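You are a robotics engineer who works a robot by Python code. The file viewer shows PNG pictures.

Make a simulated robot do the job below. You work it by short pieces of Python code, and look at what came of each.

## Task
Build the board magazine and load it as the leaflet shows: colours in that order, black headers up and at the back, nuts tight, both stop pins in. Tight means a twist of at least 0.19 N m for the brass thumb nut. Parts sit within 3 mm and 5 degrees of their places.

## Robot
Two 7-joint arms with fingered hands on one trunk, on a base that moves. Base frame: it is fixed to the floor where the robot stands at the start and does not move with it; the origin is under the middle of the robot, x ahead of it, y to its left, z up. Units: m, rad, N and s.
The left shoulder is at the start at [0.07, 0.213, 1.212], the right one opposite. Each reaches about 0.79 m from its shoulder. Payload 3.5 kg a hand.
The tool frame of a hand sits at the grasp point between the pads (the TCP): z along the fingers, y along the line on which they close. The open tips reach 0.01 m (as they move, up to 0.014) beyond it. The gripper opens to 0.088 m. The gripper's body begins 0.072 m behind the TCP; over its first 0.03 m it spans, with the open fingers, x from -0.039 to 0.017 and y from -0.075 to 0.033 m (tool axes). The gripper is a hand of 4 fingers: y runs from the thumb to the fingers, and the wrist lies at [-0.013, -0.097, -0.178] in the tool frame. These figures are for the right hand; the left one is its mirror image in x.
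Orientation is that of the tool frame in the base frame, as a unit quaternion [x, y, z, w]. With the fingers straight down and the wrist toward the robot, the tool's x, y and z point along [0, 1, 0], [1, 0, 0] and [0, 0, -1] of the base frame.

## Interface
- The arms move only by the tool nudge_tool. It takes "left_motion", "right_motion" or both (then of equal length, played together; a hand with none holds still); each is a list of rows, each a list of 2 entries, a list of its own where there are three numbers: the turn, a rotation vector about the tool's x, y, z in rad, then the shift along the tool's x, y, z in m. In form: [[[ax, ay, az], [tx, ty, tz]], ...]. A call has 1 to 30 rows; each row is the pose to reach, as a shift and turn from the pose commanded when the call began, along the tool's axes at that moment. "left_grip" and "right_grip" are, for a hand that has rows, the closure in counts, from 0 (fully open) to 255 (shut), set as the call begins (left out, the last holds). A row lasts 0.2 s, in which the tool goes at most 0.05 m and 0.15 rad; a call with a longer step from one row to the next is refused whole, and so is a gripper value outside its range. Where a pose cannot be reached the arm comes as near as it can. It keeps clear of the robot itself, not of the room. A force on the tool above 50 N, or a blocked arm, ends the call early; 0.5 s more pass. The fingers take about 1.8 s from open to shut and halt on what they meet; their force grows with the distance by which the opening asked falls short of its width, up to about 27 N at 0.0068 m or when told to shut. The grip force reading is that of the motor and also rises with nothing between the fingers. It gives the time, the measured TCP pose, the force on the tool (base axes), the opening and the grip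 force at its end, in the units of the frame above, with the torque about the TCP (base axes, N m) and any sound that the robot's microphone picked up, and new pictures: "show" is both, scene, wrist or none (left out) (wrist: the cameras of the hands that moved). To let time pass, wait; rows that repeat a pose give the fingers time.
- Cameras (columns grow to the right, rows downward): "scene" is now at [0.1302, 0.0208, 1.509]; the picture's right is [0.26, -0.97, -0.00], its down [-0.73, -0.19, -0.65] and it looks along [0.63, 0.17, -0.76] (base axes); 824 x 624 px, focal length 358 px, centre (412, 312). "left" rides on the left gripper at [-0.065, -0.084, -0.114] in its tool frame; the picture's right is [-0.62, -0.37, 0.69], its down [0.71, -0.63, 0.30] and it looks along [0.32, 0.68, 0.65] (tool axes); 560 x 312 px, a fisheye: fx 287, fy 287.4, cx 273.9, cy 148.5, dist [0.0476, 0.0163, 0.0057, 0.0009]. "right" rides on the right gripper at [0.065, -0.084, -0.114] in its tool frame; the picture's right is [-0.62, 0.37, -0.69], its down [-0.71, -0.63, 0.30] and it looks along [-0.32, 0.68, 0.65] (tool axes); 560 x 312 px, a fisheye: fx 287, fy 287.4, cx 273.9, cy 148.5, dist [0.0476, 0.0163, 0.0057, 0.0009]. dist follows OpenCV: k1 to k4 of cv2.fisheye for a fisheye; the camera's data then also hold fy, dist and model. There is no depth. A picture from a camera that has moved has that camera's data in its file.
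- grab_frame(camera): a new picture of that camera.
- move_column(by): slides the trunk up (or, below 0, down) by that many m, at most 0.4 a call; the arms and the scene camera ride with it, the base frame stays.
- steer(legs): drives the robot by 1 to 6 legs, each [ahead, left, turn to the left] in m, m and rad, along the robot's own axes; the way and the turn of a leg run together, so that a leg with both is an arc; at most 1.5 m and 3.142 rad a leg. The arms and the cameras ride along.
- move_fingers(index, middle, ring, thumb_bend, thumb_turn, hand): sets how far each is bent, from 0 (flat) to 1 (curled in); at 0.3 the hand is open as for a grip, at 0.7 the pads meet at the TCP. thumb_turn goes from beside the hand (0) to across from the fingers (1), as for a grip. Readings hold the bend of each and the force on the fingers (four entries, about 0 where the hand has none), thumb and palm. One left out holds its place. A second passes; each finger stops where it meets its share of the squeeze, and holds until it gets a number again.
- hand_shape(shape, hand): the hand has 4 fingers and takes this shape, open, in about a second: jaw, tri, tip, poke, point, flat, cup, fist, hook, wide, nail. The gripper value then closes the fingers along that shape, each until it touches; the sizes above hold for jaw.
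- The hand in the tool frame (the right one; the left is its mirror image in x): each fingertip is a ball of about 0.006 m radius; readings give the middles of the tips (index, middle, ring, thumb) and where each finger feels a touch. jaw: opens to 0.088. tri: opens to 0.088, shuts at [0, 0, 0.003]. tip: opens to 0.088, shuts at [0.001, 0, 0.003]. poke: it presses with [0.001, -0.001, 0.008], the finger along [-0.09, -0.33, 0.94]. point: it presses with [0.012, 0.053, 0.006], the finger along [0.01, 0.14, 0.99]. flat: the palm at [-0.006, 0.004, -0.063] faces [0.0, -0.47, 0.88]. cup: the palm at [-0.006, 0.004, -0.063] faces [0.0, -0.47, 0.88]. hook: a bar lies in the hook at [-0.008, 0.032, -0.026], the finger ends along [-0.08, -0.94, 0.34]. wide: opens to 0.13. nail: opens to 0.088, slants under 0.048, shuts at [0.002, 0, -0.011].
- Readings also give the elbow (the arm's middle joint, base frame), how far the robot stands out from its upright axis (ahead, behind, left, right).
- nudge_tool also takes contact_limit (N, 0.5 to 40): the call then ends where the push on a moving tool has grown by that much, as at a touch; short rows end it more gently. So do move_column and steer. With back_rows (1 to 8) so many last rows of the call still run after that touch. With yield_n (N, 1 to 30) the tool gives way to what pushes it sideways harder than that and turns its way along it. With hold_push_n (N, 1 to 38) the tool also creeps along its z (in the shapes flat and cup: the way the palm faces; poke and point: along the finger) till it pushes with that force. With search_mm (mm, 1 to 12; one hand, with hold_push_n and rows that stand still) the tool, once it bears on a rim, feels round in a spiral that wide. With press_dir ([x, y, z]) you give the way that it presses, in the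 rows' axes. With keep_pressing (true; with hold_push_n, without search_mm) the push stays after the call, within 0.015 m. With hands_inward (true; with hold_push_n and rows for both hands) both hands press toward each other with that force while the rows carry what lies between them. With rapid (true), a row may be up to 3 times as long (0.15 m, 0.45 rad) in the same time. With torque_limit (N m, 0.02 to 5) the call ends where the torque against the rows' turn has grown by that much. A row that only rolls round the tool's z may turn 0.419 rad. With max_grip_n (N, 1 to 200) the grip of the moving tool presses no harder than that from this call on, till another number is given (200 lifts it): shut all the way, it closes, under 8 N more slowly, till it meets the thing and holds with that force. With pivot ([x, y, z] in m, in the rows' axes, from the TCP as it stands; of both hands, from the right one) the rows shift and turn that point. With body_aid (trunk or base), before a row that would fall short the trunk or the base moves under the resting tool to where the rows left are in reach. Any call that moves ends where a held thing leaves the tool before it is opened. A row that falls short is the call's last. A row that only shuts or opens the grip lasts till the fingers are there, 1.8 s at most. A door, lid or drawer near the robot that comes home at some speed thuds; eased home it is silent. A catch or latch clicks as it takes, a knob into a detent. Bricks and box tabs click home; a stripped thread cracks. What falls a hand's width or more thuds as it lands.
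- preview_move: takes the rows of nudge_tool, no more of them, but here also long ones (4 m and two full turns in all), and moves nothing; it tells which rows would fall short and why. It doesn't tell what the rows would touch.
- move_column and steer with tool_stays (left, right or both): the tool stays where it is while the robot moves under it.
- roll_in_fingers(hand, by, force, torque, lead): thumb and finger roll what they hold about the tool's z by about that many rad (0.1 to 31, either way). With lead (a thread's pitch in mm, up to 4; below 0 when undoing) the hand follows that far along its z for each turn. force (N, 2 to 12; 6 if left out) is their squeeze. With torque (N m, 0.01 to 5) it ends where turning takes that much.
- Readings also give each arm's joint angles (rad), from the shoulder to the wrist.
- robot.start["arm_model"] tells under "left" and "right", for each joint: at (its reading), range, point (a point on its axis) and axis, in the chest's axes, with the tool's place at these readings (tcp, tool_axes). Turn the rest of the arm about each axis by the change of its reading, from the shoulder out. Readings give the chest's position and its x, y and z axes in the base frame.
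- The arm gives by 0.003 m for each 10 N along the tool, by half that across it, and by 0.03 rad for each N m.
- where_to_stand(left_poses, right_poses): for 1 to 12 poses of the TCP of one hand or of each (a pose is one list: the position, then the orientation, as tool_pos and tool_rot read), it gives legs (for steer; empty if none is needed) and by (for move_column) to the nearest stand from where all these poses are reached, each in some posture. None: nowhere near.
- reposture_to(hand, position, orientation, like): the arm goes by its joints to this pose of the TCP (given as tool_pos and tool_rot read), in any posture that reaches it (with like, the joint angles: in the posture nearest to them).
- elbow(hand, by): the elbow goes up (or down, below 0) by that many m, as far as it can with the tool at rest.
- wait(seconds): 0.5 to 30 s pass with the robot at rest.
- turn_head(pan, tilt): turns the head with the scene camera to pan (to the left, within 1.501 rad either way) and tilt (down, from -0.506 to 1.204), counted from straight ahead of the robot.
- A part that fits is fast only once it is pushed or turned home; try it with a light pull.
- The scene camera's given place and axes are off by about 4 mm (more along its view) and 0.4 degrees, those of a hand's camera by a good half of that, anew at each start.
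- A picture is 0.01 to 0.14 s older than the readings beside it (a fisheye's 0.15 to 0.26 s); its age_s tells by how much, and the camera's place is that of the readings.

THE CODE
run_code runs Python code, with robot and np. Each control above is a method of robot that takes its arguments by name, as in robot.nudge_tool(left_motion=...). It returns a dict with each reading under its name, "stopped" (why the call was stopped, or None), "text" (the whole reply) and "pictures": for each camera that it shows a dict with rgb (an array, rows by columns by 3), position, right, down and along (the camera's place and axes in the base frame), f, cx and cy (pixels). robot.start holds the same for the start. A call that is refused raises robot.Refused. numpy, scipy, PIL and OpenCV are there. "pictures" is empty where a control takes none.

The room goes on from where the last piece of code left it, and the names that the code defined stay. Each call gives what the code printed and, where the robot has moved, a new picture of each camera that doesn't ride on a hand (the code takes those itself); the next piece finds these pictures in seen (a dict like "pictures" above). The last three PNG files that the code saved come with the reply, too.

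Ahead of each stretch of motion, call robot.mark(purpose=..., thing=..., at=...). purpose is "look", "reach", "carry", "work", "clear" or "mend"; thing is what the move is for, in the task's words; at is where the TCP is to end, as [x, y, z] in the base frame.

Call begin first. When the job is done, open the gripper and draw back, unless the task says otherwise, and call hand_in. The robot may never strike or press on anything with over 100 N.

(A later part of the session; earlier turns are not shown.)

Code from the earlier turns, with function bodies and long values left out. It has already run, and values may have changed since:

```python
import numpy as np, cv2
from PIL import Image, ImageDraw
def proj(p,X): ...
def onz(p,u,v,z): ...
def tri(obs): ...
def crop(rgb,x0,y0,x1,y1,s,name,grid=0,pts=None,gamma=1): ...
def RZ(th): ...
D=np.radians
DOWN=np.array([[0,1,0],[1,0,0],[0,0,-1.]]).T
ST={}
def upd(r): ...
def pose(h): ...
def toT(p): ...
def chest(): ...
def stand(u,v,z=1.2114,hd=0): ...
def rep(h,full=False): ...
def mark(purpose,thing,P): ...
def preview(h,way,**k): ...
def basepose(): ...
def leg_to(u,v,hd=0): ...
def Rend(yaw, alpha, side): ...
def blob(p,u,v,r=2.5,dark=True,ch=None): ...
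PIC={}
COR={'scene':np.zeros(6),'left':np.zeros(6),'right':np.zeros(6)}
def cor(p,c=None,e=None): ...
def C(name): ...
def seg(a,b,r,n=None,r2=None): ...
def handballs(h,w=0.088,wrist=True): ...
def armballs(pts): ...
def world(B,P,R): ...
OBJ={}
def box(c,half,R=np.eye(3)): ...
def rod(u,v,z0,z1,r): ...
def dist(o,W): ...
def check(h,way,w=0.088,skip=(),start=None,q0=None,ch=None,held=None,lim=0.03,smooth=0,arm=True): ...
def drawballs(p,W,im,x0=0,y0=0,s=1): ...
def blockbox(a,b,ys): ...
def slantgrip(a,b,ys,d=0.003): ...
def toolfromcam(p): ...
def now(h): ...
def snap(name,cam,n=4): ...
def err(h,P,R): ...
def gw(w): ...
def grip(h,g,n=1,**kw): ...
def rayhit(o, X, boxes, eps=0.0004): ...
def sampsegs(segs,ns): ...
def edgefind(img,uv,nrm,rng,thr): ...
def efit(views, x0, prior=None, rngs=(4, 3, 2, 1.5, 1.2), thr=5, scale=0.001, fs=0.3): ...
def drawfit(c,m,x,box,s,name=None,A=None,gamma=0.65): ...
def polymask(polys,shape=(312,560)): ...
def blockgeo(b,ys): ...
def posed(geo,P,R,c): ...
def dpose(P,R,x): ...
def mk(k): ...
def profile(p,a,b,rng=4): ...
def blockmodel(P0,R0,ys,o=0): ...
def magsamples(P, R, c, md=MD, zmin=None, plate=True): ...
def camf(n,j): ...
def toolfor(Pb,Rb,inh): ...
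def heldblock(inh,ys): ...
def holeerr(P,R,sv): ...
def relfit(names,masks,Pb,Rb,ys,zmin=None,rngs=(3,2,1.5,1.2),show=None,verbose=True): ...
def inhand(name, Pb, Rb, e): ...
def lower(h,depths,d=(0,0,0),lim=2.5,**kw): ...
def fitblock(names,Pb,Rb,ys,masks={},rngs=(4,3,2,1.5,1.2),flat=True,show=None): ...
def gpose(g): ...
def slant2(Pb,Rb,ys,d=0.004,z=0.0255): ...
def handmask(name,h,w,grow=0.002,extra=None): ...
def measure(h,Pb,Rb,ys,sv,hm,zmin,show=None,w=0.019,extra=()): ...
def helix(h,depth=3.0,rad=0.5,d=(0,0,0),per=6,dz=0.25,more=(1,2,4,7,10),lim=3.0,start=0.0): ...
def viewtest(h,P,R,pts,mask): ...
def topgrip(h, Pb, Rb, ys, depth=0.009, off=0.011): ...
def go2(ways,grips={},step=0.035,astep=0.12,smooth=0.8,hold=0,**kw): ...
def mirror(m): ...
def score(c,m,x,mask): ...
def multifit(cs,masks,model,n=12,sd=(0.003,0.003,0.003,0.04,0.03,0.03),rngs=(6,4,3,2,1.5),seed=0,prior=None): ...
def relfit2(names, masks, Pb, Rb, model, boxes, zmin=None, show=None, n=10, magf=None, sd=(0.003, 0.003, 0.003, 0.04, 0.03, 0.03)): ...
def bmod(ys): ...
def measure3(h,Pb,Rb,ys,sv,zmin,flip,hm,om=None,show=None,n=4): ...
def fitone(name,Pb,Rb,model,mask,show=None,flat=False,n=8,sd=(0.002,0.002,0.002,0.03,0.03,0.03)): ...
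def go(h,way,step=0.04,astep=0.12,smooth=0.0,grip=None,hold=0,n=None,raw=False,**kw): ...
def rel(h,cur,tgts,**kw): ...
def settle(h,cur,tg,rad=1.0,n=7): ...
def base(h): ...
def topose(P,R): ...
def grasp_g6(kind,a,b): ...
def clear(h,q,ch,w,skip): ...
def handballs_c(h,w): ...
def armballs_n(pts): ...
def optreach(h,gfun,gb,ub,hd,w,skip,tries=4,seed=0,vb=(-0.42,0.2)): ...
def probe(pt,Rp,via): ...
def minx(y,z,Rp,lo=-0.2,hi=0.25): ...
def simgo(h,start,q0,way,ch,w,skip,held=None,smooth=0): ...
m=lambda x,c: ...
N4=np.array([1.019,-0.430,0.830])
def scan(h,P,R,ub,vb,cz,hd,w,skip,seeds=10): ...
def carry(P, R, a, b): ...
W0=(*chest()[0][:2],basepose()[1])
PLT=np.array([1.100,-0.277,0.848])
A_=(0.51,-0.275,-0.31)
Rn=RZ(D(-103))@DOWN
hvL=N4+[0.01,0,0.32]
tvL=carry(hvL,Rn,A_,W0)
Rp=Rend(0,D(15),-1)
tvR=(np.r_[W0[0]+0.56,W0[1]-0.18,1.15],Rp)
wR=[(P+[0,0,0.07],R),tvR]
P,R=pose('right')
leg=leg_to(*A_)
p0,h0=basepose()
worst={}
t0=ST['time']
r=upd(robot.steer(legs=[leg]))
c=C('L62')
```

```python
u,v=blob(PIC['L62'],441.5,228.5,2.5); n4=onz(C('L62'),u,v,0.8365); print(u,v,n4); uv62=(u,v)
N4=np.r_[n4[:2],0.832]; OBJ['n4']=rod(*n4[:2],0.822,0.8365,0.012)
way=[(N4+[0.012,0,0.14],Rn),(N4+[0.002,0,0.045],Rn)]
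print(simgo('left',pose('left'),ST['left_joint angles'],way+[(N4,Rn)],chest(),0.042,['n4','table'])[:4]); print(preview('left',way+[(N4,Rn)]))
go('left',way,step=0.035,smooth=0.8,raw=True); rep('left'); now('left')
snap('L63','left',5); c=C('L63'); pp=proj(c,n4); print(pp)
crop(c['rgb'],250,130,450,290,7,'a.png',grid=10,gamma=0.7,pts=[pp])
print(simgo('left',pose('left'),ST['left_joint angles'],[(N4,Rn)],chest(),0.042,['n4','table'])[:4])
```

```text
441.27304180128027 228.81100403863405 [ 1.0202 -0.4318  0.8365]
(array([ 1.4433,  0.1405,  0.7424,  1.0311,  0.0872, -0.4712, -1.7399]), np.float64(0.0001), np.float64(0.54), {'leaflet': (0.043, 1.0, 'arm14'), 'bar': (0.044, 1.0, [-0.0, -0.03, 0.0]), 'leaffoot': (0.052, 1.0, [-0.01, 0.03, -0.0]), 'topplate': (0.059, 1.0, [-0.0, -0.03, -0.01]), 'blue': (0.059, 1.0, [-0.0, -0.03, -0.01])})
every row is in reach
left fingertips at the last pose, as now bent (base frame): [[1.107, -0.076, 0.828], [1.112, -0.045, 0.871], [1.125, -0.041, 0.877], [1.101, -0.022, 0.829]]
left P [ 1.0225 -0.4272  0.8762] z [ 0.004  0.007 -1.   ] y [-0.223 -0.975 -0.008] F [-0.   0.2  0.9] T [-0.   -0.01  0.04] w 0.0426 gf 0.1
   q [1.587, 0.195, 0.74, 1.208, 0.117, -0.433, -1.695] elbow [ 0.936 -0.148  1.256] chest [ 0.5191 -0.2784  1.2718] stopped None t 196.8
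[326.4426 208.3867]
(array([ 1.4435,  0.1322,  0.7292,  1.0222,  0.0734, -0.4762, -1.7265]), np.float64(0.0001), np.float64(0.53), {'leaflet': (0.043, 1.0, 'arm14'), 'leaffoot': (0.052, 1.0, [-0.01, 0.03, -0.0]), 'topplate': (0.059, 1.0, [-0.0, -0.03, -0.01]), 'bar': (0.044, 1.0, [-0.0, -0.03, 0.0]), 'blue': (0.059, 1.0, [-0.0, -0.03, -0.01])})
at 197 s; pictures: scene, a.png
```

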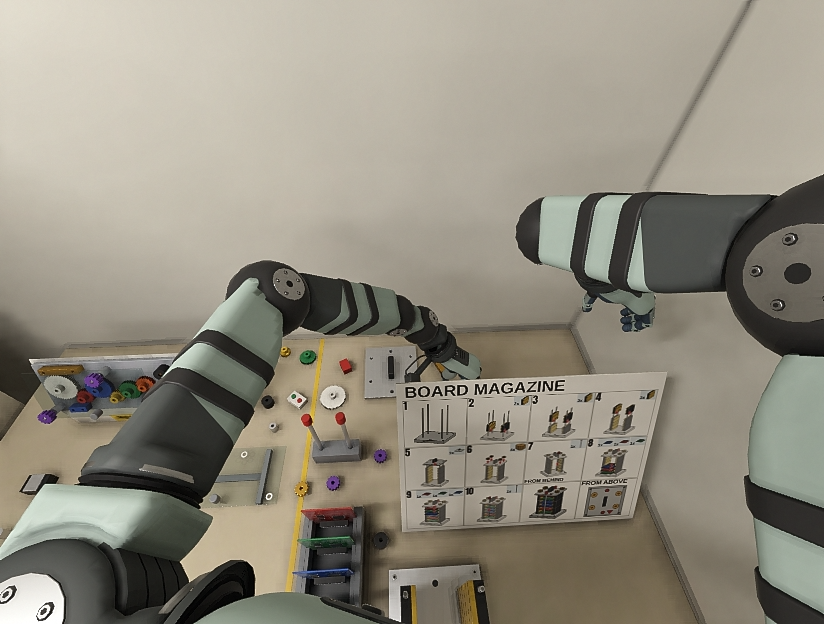

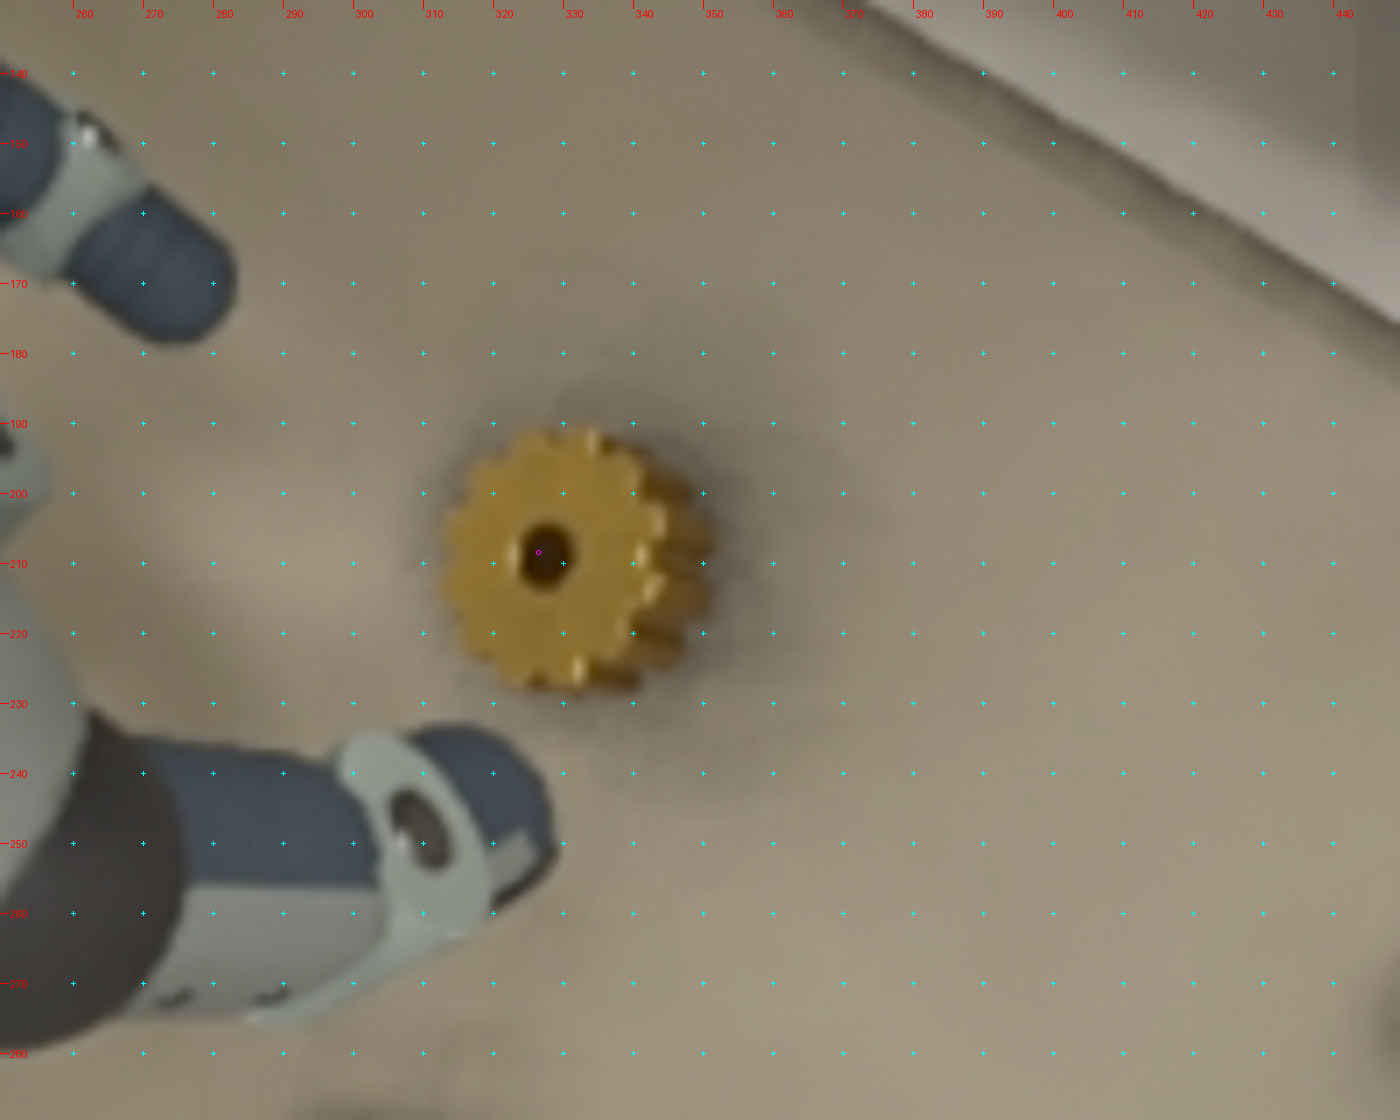

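```python
u,v=blob(PIC['L63'],327.5,209,6); print(u,v)
X,res=tri([(C('L62'),*uv62),(C('L63'),u,v)]); print(X,res)
c=C('L63')
def nutdraw(c,X,box,s,name,r=0.012,hs=(0,0.008,0.010,0.012)):
    th=np.linspace(0,2*np.pi,48,endpoint=False); im=crop(c['rgb'],*box,s,None,gamma=0.6); d=ImageDraw.Draw(im)
    for h,col in zip(hs,((255,0,0),(0,255,0),(0,0,255),(255,0,255))):
        for a,b in (proj(c,X+np.c_[r*np.cos(th),r*np.sin(th),-h+0*th])-[box[0]-.5,box[1]-.5])*s: d.ellipse([a-1.5,b-1.5,a+1.5,b+1.5],fill=col)
    for a,b in (proj(c,X+np.c_[0.003*np.cos(th),0.003*np.sin(th),0*th])-[box[0]-.5,box[1]-.5])*s: d.point([a,b],fill=(0,255,255))
    im.save(name)
nutdraw(c,X,(300,180,365,240),16,'a.png')
c2=C('L61'); p=proj(c2,np.array([0.6801,-0.0113,0.835])); print(p)
c3=C('L60'); crop(c3['rgb'],505,228,550,272,16,'b.png',gamma=0.6)
c4=C('L52'); crop(c4['rgb'],370,26,402,58,20,'c.png',gamma=0.6)
```

```text
327.5685341751336 209.00865907717537
[ 1.0205 -0.4322  0.8344] [array([-0. ,  0.1]), array([ 0. , -0.2])]
[525.9552 251.9623]
at 197 s; pictures: a.png, b.png, c.png
```

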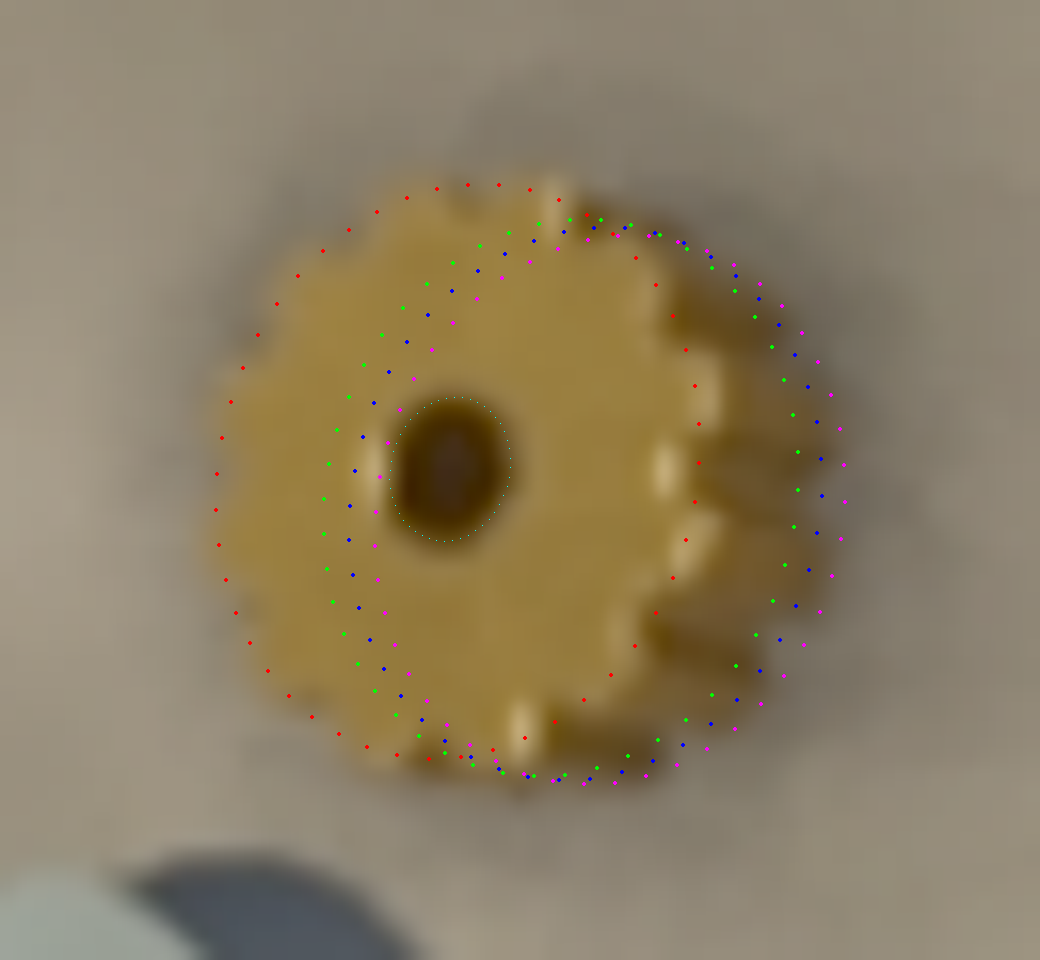

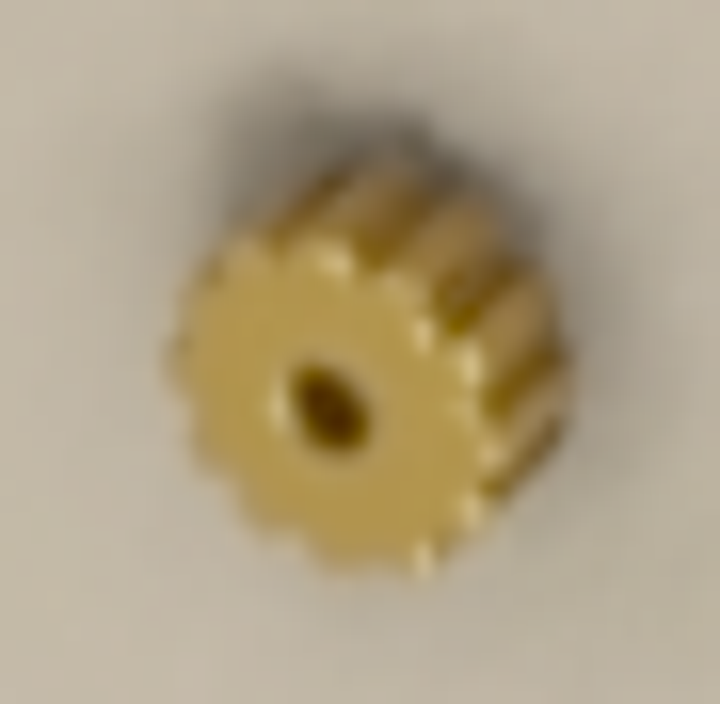

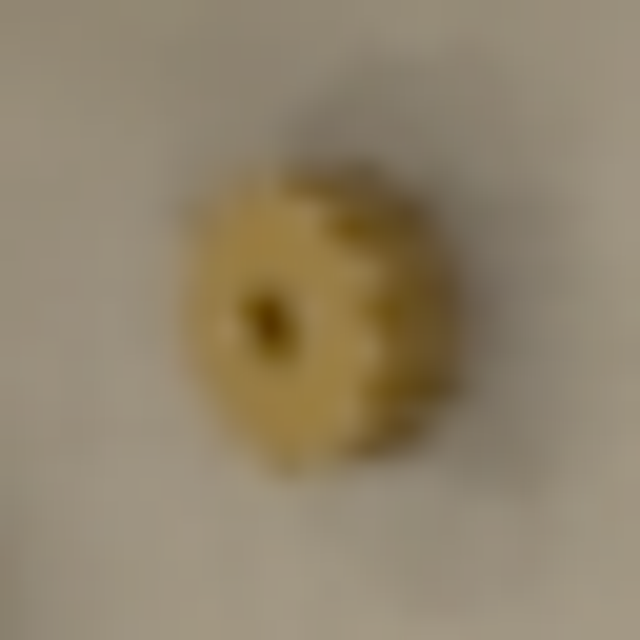

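```python
n4=X.copy(); N4=n4+[0,0,-0.0003]
P,R=pose('left'); print(P,N4-P)
Rn2=RZ(D(-103))@DOWN
go('left',[(N4+[0,0,0.018],Rn2),(N4,Rn2)],step=0.012,raw=True,contact_limit=3); rep('left'); now('left'); err('left',N4,Rn2); print(ST['left_fingertips'],ST['left_finger forces'])
snap('L64','left',5); c=C('L64'); pp=proj(c,n4); u,v=blob(PIC['L64'],*pp,7); print(pp,u,v)
X2=onz(c,u,v,n4[2]); P,R=pose('left'); print('nut in tool',R.T@(X2-P)*1000)
print(tri([(C('L63'),327.57,209.0),(c,u,v)]))
nutdraw(c,X2,(240,150,350,260),9,'a.png',r=0.0125,hs=(0,0.011))
```

```text
[ 1.022  -0.4287  0.8784] [-0.0015 -0.0035 -0.0443]
left P [ 1.0212 -0.4308  0.8303] z [-0.     0.006 -1.   ] y [-0.228 -0.974 -0.006] F [ 1.  -0.2 -0.7] T [ 0.02 -0.01  0.  ] w 0.0426 gf 0.0
   q [1.454, 0.133, 0.714, 1.042, 0.065, -0.464, -1.721] elbow [ 0.928 -0.166  1.216] chest [ 0.5193 -0.2785  1.2718] stopped None t 199.1
err mm [ 0.2 -1.1 -1.2] deg [ 0.07 -0.09 -0.13]
[[-0.001, 0.0267, 0.0029], [0.0076, -0.0037, -0.0401], [0.0204, -0.0062, -0.0456], [0.0011, -0.0275, 0.0024]] [0.0, 0.1, 0.0, 0.0, 0.0, 0.1]
[284.3066 203.3833] 280.6125442628508 202.2433013578838
nut in tool [ 1.2885  1.3105 -1.5054]
(array([ 1.0174, -0.4256,  0.8449]), [array([ 0.1, -0.3]), array([-0.1,  0.4])])
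at 199 s; pictures: scene, a.png
```

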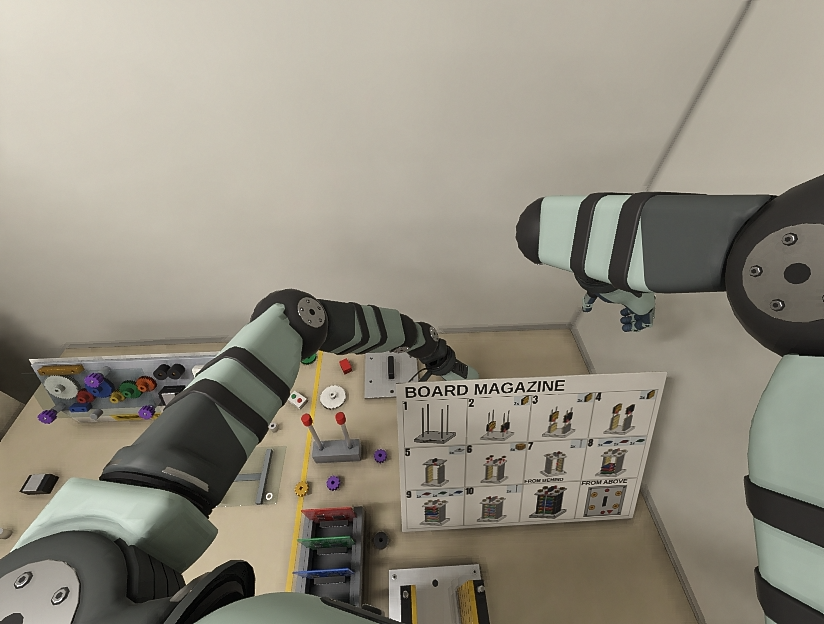

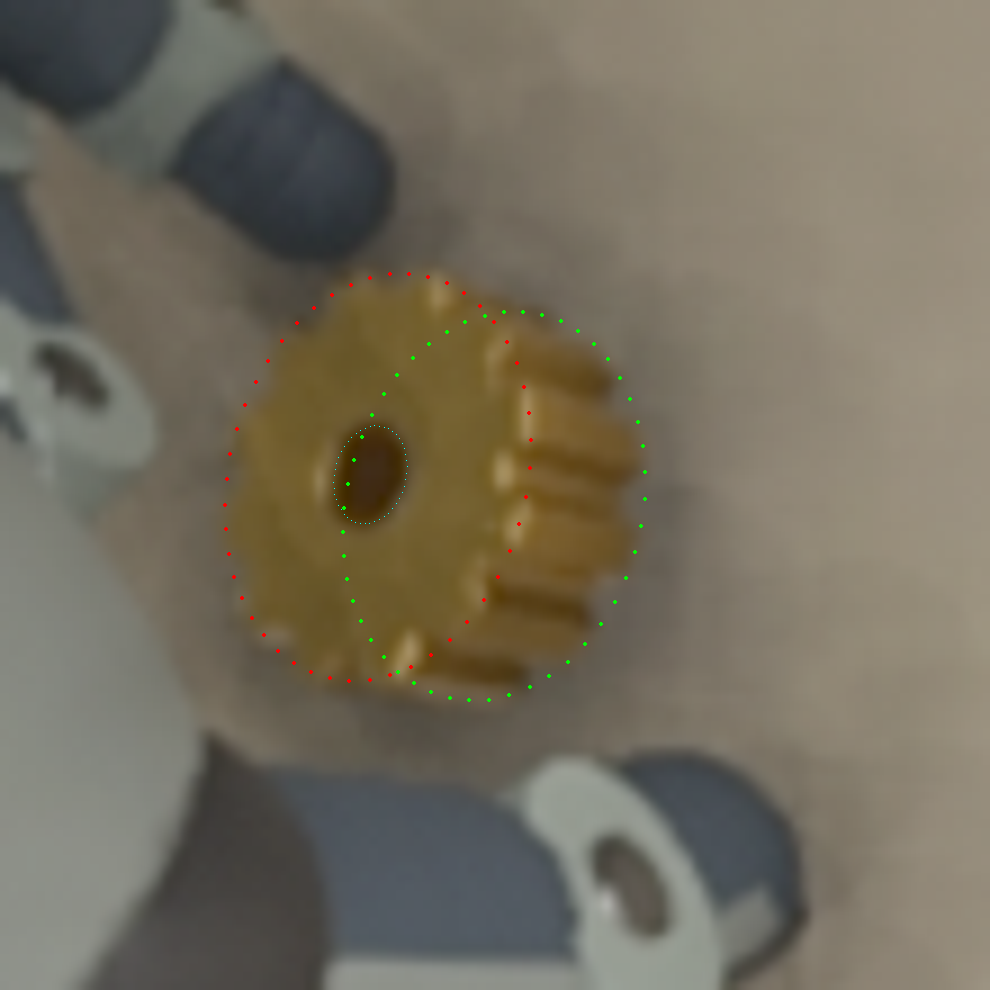

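```python
r=upd(robot.nudge_tool(left_motion=[[[0,0,0],[0.0016,0.0017,-0.0004]]]*4,left_grip=255,max_grip_n=7)); rep('left'); now('left'); print(ST['left_fingertips'],ST['left_finger forces'],[ (k,v) for k,v in ST.items() if 'touch' in k])
snap('L65','left',5); c=C('L65'); u,v=blob(PIC['L65'],283,203,7); print(u,v)
P,R=pose('left'); X2=onz(c,u,v,P[2]+0.0005); print('nut in tool',R.T@(X2-P)*1000)
nutdraw(c,X2,(240,150,350,260),9,'a.png',r=0.0122,hs=(0,0.010))
```

```text
left P [ 1.0221 -0.4329  0.8316] z [-0.     0.006 -1.   ] y [-0.228 -0.974 -0.006] F [-0.6 -0.1  0.9] T [ 0.02  0.02 -0.04] w 0.0231 gf 2.3
   q [1.452, 0.126, 0.716, 1.03, 0.066, -0.471, -1.717] elbow [ 0.925 -0.165  1.214] chest [ 0.5192 -0.2786  1.2718] stopped None t 200.3
[[-0.0001, 0.0169, 0.0035], [0.0076, -0.0037, -0.0401], [0.0204, -0.0062, -0.0456], [0.0001, -0.0184, 0.0034]] [0.9, 0.0, 0.1, 0.0, 1.0, 0.0] [('right_touch', [[0.0038, 0.0079, 0.0026], [-0.0096, 0.0081, 0.0032], [-0.0227, 0.0066, -0.0005], [-0.0008, -0.0119, 0.0023]]), ('left_touch', [[0.0, 0.0119, 0.0028], None, None, [-0.0003, -0.0128, 0.0023]])]
284.4556535066887 203.0454092669599
nut in tool [-0.0238 -0.1785 -0.4997]
at 200 s; pictures: scene, a.png
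```

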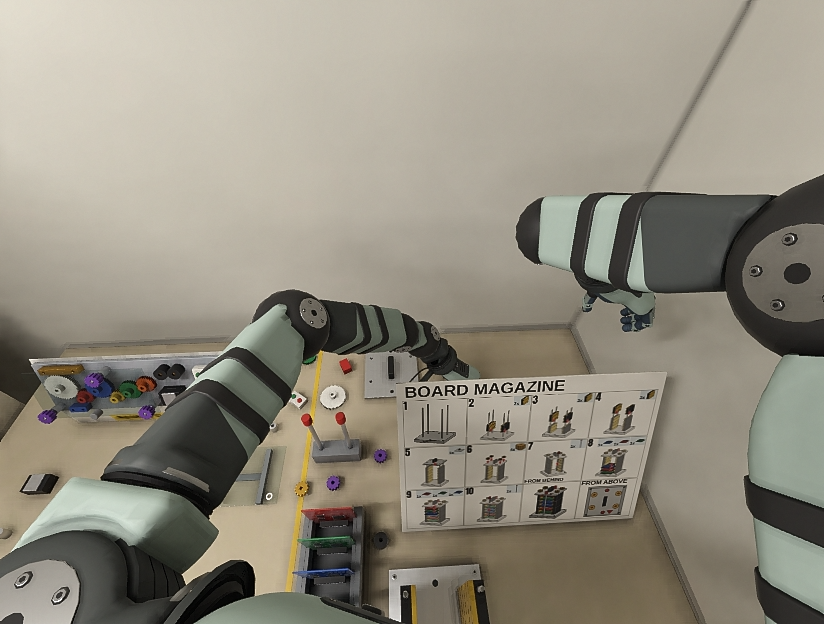

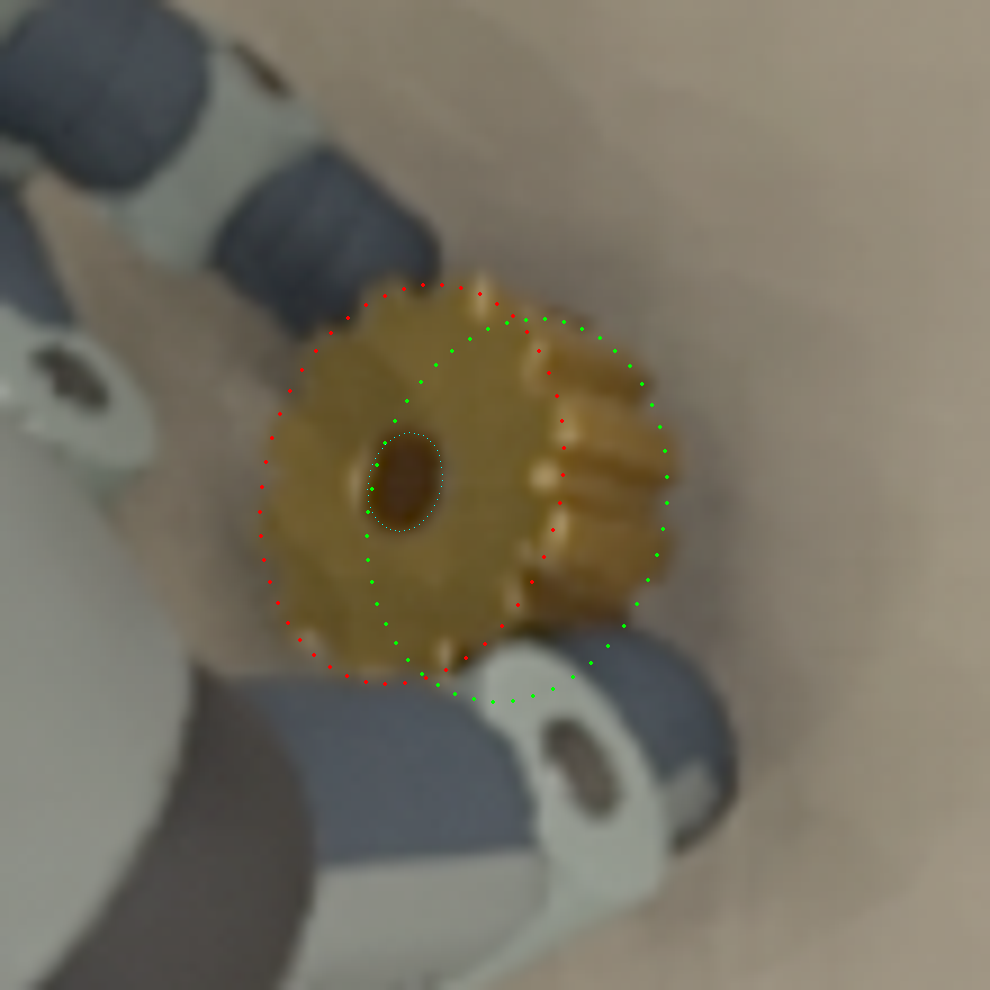

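```python
print(ST['text'][:900])
del OBJ['n4']
P,R=pose('left'); mark('carry','brass nut',P+[0.012,0,0.32])
r=grip('left',255,n=2); print(ST['left_finger forces'],ST['left_finger_force'])
go('left',[(P+[0,0,0.015],R),(P+[0.012,0,0.12],R),(P+[0.012,0,0.32],R)],step=0.03,raw=True); rep('left'); print(ST['left_finger forces'],ST.get('left_touch'))
snap('L66','left',4); c=C('L66'); u,v=blob(PIC['L66'],284,203,7); print(u,v); P,R=pose('left'); X2=onz(c,u,v,P[2]+0.0005); print('nut in tool',R.T@(X2-P)*1000)
nutdraw(c,X2,(240,150,350,260),7,'a.png',r=0.0122,hs=(0,0.010))
def sweep(leg,lim=0.12,w=0.045):
    p0,h0=basepose(); worst={}; umax=0
    for t in np.linspace(0,1,15):
        th=leg[2]*t
        V=np.array([[np.sin(th),-(1-np.cos(th))],[1-np.cos(th),np.sin(th)]])/leg[2] if abs(leg[2])>1e-4 else np.eye(2)*t
        pb=p0+RZ(h0)[:2,:2]@V@leg[:2]; ch=stand(*pb,chest()[0][2],h0+th); umax=max(umax,pb[0])
        for h in('left','right'):
            for k,x in zip(OBJ,clear(h,ST[h+'_joint angles'],ch,w,[])[0]): worst[k]=min(worst.get(k,1),x)
    print('leg',np.round(leg,3),'umax',round(umax,3),{k:round(float(v),3) for k,v in worst.items() if v<lim})
B_=(0.505,-0.04,0.0); leg=leg_to(*B_); sweep(leg)
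```

```text
time: 200.3
left_tool_pos: [1.1087, -0.0533, 0.8316]
left_tool_rot: [0.998, 0.061, -0.001, -0.003]
left_wrist_force: [-0.5, -0.3, 0.9]
left_mean force: [0.23, 0.03, 0.04]
left_wrist_torque: [0.01, 0.03, -0.04]
left_gripper_width: 0.0231
left_finger_force: 2.3
left_shape: tip
left_bend: [0.59, 0.93, 0.95, 0.59, 1.0]
left_finger forces: [0.9, 0.0, 0.1, 0.0, 1.0, 0.0]
left_fingertips: [[-0.0001, 0.0169, 0.0035], [0.0076, -0.0037, -0.0401], [0.0204, -0.0062, -0.0456], [0.0001, -0.0184, 0.0034]]
left_touch: [[0.0, 0.0119, 0.0028], -, -, [-0.0003, -0.0128, 0.0023]]
left_joint angles: [1.452, 0.126, 0.716, 1.03, 0.066, -0.471, -1.717]
left_elbow: [0.9254, 0.1642, 1.2138]
right_tool_pos: [1.15, -0.2396, 1.1463]
right_tool_rot: [0.991, 0.021, 0.131, -0.003]
right_wrist_force: [0.2, 0.9, -0.5]
right_mean force: [-0.03, 0.02, -0.07]
right_wrist_torque: [0.01, 0.02, 0.05]
right_gripper_width: 0.0416
[5.8, 0.0, 0.0, 0.0, 5.8, 0.0] 7.1
left P [ 1.0349 -0.4334  1.1548] z [-0.001 -0.002 -1.   ] y [-0.23  -0.973  0.002] F [-0.  -0.4  0. ] T [-0.    0.02 -0.02] w 0.0219 gf 6.8
   q [2.166, 0.29, 0.887, 1.377, 0.347, -0.777, -1.475] elbow [ 0.901 -0.11   1.42 ] chest [ 0.5189 -0.2785  1.2716] stopped None t 204.6
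[5.6, 0.1, 0.0, 0.1, 5.6, 0.1] [[-0.0011, 0.0129, 0.0021], None, None, [0.0012, -0.0124, 0.0016]]
283.90246511997765 202.2270722712977
nut in tool [ 0.044   0.4769 -0.4969]
leg [-0.049  0.236  0.311] umax 0.521 {'wallR': 0.073, 'wallB': 0.085, 'leaflet': 0.062}
at 205 s; pictures: scene, a.png
```

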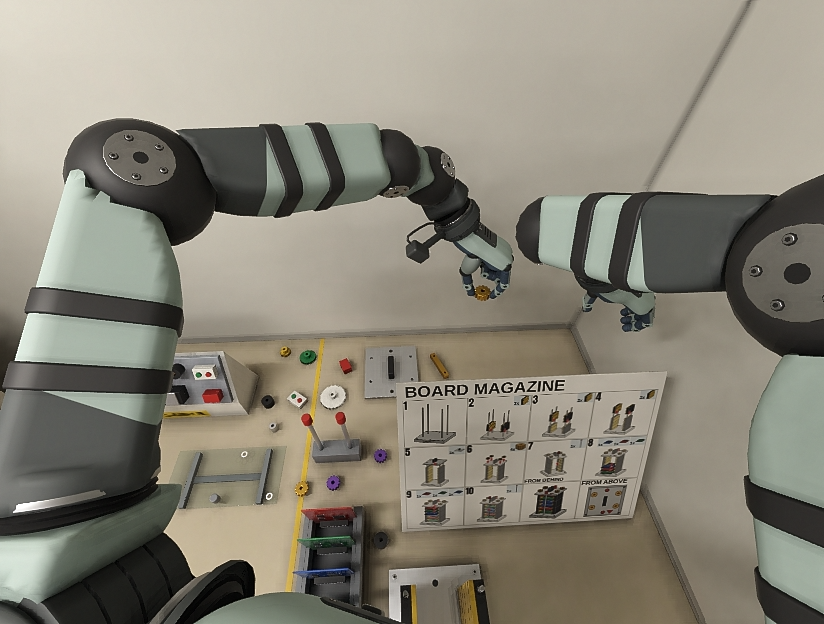

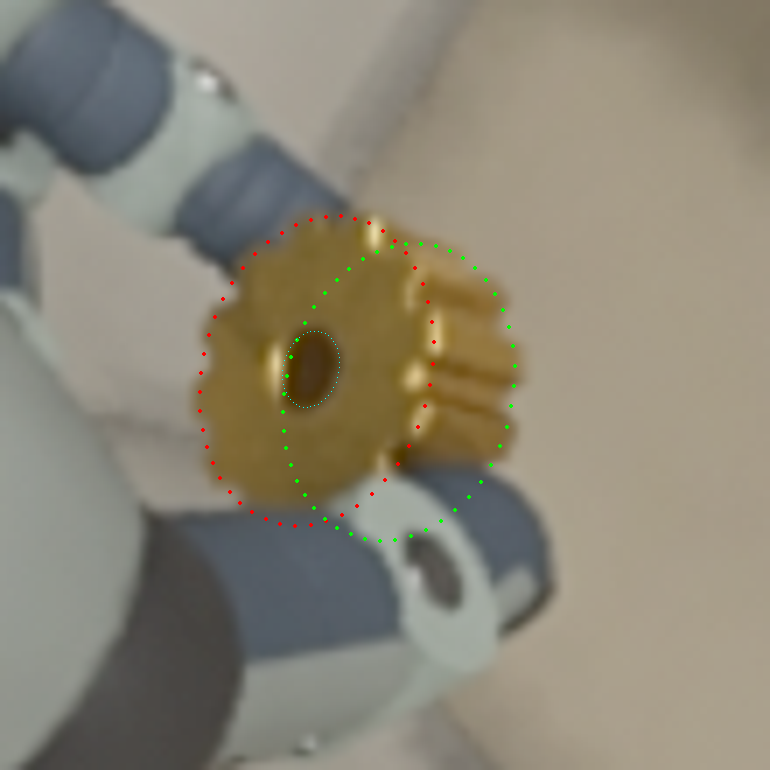

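```python
mark('reach','top plate',PLT)
t0=ST['time']; r=upd(robot.steer(legs=[leg])); print(r['stopped'],basepose(),ST['time']-t0); rep('right'); rep('left')
snap('L67','left',4); snap('R67','right',4); snap('S67','scene',4)
crop(PIC['L67']['rgb'],0,0,560,312,2,'a.png',gamma=0.7); crop(PIC['R67']['rgb'],0,0,560,312,2,'b.png',gamma=0.7)
crop(PIC['R52']['rgb'],0,30,120,180,8,'c.png',grid=10,gamma=0.7)
```

```text
None (array([ 0.5036, -0.0322]), np.float64(-0.007556508902854586)) 2.4000000000000057
right P [ 1.0654 -0.2147  1.1463] z [ 0.262 -0.001 -0.965] y [-0.006 -1.    -0.   ] F [-1.2 -0.4  0. ] T [-0.04 -0.01  0.05] w 0.0416 gf 0.0
   q [2.379, -0.209, 0.426, 1.471, 1.115, -0.602, 1.306] elbow [ 0.788 -0.172  1.459] chest [ 0.5078 -0.0289  1.2715] stopped None t 207.0
left P [ 1.0461 -0.0224  1.1556] z [ 0.003 -0.007 -1.   ] y [ 0.07  -0.997  0.007] F [ 0.2 -0.9  0. ] T [ 0.02 -0.02 -0.01] w 0.0219 gf 6.7
   q [2.166, 0.29, 0.887, 1.377, 0.347, -0.778, -1.475] elbow [0.825 0.244 1.418] chest [ 0.5078 -0.0289  1.2715] stopped None t 207.0
at 207 s; pictures: scene, a.png, b.png, c.png
```

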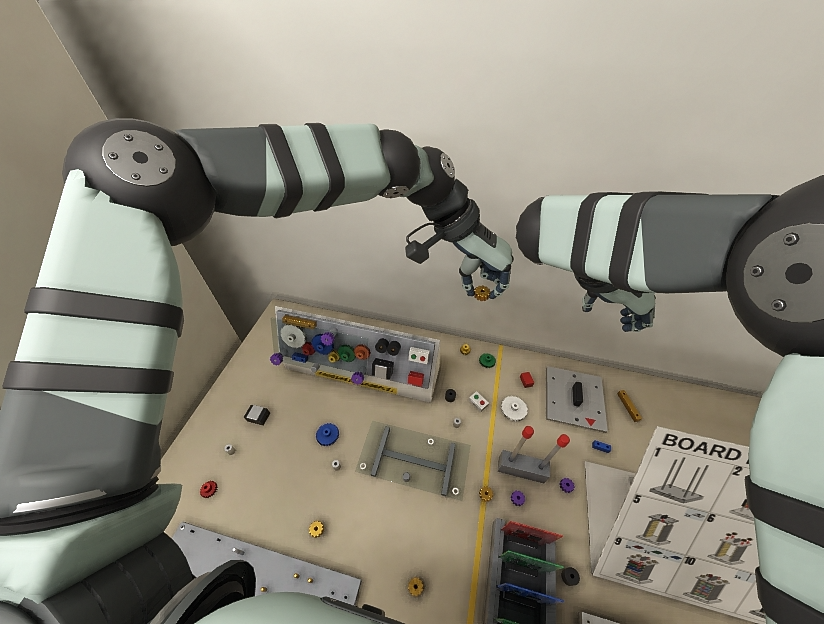

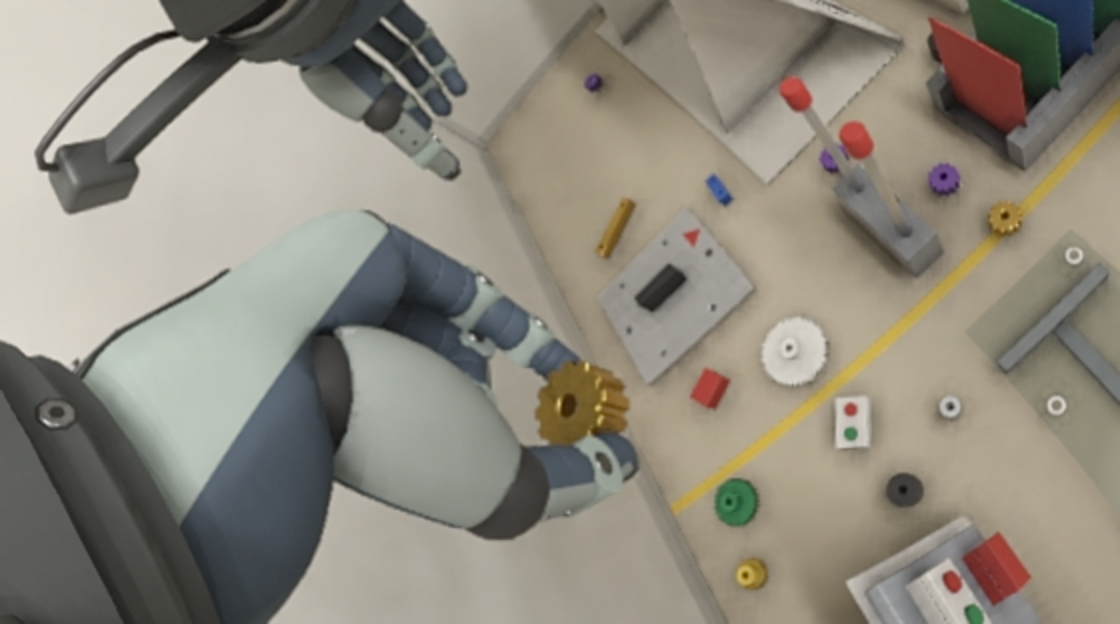

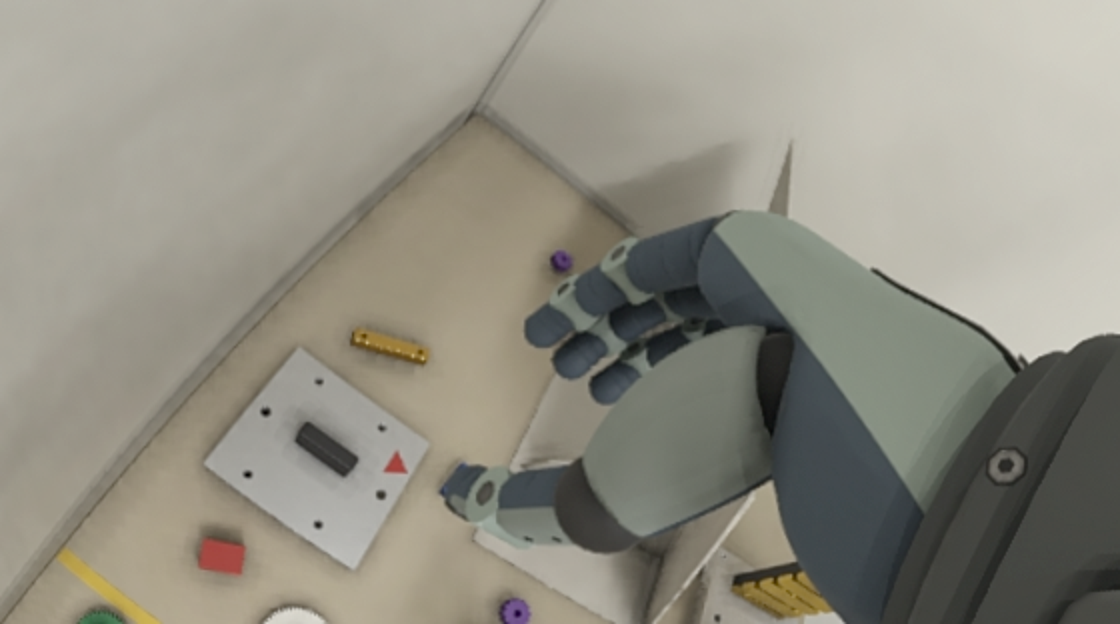

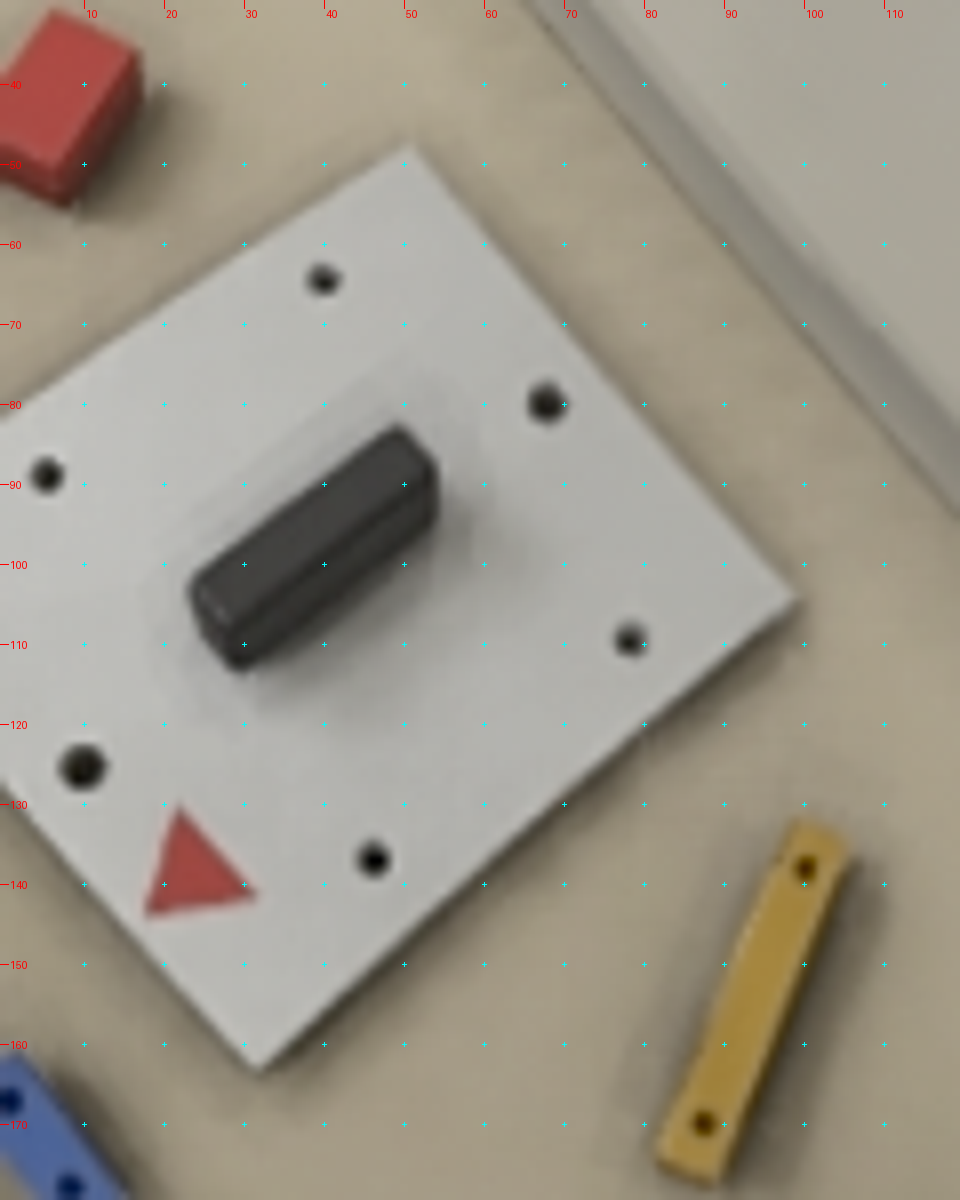

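```python
PD=dict(u0=-0.072,u1=0.064,w=0.062,t=0.005,pf=-0.060,pr=0.050,rh=0.0035,rp=0.0045,hl=0.024,hw=0.007,hh=0.024,hc=0.0)
def plategeo(d):
    u0,u1,w,t=d['u0'],d['u1'],d['w'],d['t']; S=[];N=[]
    cs=[(u0,-w),(u1,-w),(u1,w),(u0,w)]
    for z in(0,t):
        for i in range(4): S.append(((*cs[i],z),(*cs[(i+1)%4],z))); N.append(30)
    a,b,hw,hh=d['hc']-d['hl'],d['hc']+d['hl'],d['hw'],d['hh']; hs=[(a,-hw),(b,-hw),(b,hw),(a,hw)]
    for z in(t,t+hh):
        for i in range(4): S.append(((*hs[i],z),(*hs[(i+1)%4],z))); N.append(12 if i%2==0 else 4)
    for i in range(4): S.append(((*hs[i],t),(*hs[i],t+hh))); N.append(6)
    X,T=sampsegs(S,N); th=np.linspace(0,2*np.pi,12,endpoint=False)
    for x,y,r in [(su*0.032,sv*0.048,d['rh']) for su in(-1,1) for sv in(-1,1)]+[(d['pf'],0,d['rp']),(d['pr'],0,d['rp'])]:
        X=np.vstack([X,np.c_[x+r*np.cos(th),y+r*np.sin(th),np.full(12,t)]]); T=np.vstack([T,np.c_[-np.sin(th),np.cos(th),0*th]])
    return X,T,[((u0,-w,0),(u1,w,t)),((a,-hw,t),(b,hw,t+hh))]
# first guess from holes in R67
c=C('R67'); hs=[onz(c,*blob(PIC['R67'],*p,2.2),0.828) for p in((159.5,191),(191,214),(124,237),(159,262.5),(133,206),(190.5,247.5))]
print(np.array(hs)); ctr=np.mean(hs[:4],0); print(ctr,[onz(c,*p,0.828)-ctr for p in((150,173.5),(215,222),(177.5,285),(102,231))])
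names=['R67','L67','S67','R52','R51','L52','R50']
Pp=ctr-[0,0,0.005]; Rp0=np.eye(3); keys=list(PD)
def pm(x,c,j):
    d={k:PD[k]+x[6+i] for i,k in enumerate(keys)}; return posed(plategeo(d),*dpose(Pp,Rp0,x),c)
nk=6+len(keys)
cams=[(lambda x,j=j,q=q: cor(PIC[q],COR[PIC[q]['cam']],x[nk+6*j:nk+6*j+6])) for j,q in enumerate(names)]
x=np.zeros(nk+6*len(names))
# coarse per-picture alignment
for j,q in enumerate(names):
    c=C(q); m=lambda y,c: posed(plategeo(PD),Pp+y[:3],RZ(y[5]),c)
    y=multifit([c],[None],m,n=6,sd=(0.004,0.004,0.0005,0.001,0.001,0.005),prior=lambda y:y/np.array((0.006,0.006,0.0005,0.001,0.001,0.01)),rngs=(4,3,2,1.5)); print(q,y.round(4)); x[nk+6*j:nk+6*j+3]=-y[:3]
x0=x.copy()
pr=lambda x:np.r_[x[:6]/[.005,.005,.005,.002,.002,.02],x[6:nk]/0.004,((x[nk:]-x0[nk:]).reshape(-1,6)/[.002,.002,.001,.002,.002,.002]).ravel()]
x,info=efit([(cams[j],(lambda x,c,j=j:pm(x,c,j)),None,1) for j in range(len(names))],x,prior=pr,rngs=(3,2.5,2,1.5,1.2))
print(info['med'],info['n'],x[:6],{k:round(PD[k]+x[6+i],4) for i,k in enumerate(keys)})
for j,(bx,s) in {0:((90,160,230,300),7),1:((290,90,390,200),9),5:((385,70,495,200),8)}.items():
    drawfit(cams[j](x),lambda x,c:pm(x,c,j),x,bx,s,'abc'[min(j,2)]+'.png',info['A'][j])
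```

```text
[[ 1.1377 -0.3222  0.828 ]
 [ 1.0738 -0.3223  0.828 ]
 [ 1.1369 -0.2256  0.828 ]
 [ 1.0727 -0.2261  0.828 ]
 [ 1.1558 -0.2735  0.828 ]
 [ 1.0445 -0.2746  0.828 ]]
[ 1.1053 -0.2741  0.828 ] [array([ 0.0624, -0.0625,  0.    ]), array([-0.0739, -0.0623,  0.    ]), array([-0.075 ,  0.0612,  0.    ]), array([0.0621, 0.0613, 0.    ])]
scores [172, 172, 172, 172, 172, 94]
R67 [-0.0008 -0.0001  0.0011  0.      0.      0.0079]
scores [174, 174, 174, 174, 174, 85]
L67 [ 0.0004 -0.0046  0.0009  0.      0.      0.0104]
scores [187, 186, 186, 186, 185, 150]
S67 [ 0.0008 -0.0055 -0.0002  0.      0.      0.0103]
scores [168, 168, 168, 168, 168, 83]
R52 [ 0.0003 -0.0048  0.0019  0.      0.      0.0056]
scores [187, 187, 187, 187, 187, 100]
R51 [-0.0027 -0.0035  0.0006  0.      0.      0.0079]
scores [118, 118, 117, 117, 55, 55]
L52 [ 0.0028 -0.0063 -0.0009  0.      0.      0.0066]
scores [172, 172, 172, 172, 172, 104]
R50 [-0.0023 -0.0035 -0.0007 -0.      0.      0.0061]
0.06063059125768406 [284, 286, 281, 235, 284, 194, 290] [-0.0018 -0.      0.0046 -0.0015 -0.0035  0.0086] {'u0': np.float64(-0.0712), 'u1': np.float64(0.0651), 'w': np.float64(0.0622), 't': np.float64(0.0), 'pf': np.float64(-0.06), 'pr': np.float64(0.05), 'rh': np.float64(0.0035), 'rp': np.float64(0.0045), 'hl': np.float64(0.0242), 'hw': np.float64(0.0062), 'hh': np.float64(0.0253), 'hc': np.float64(-0.003)}
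at 207 s; pictures: a.png, b.png, c.png
```

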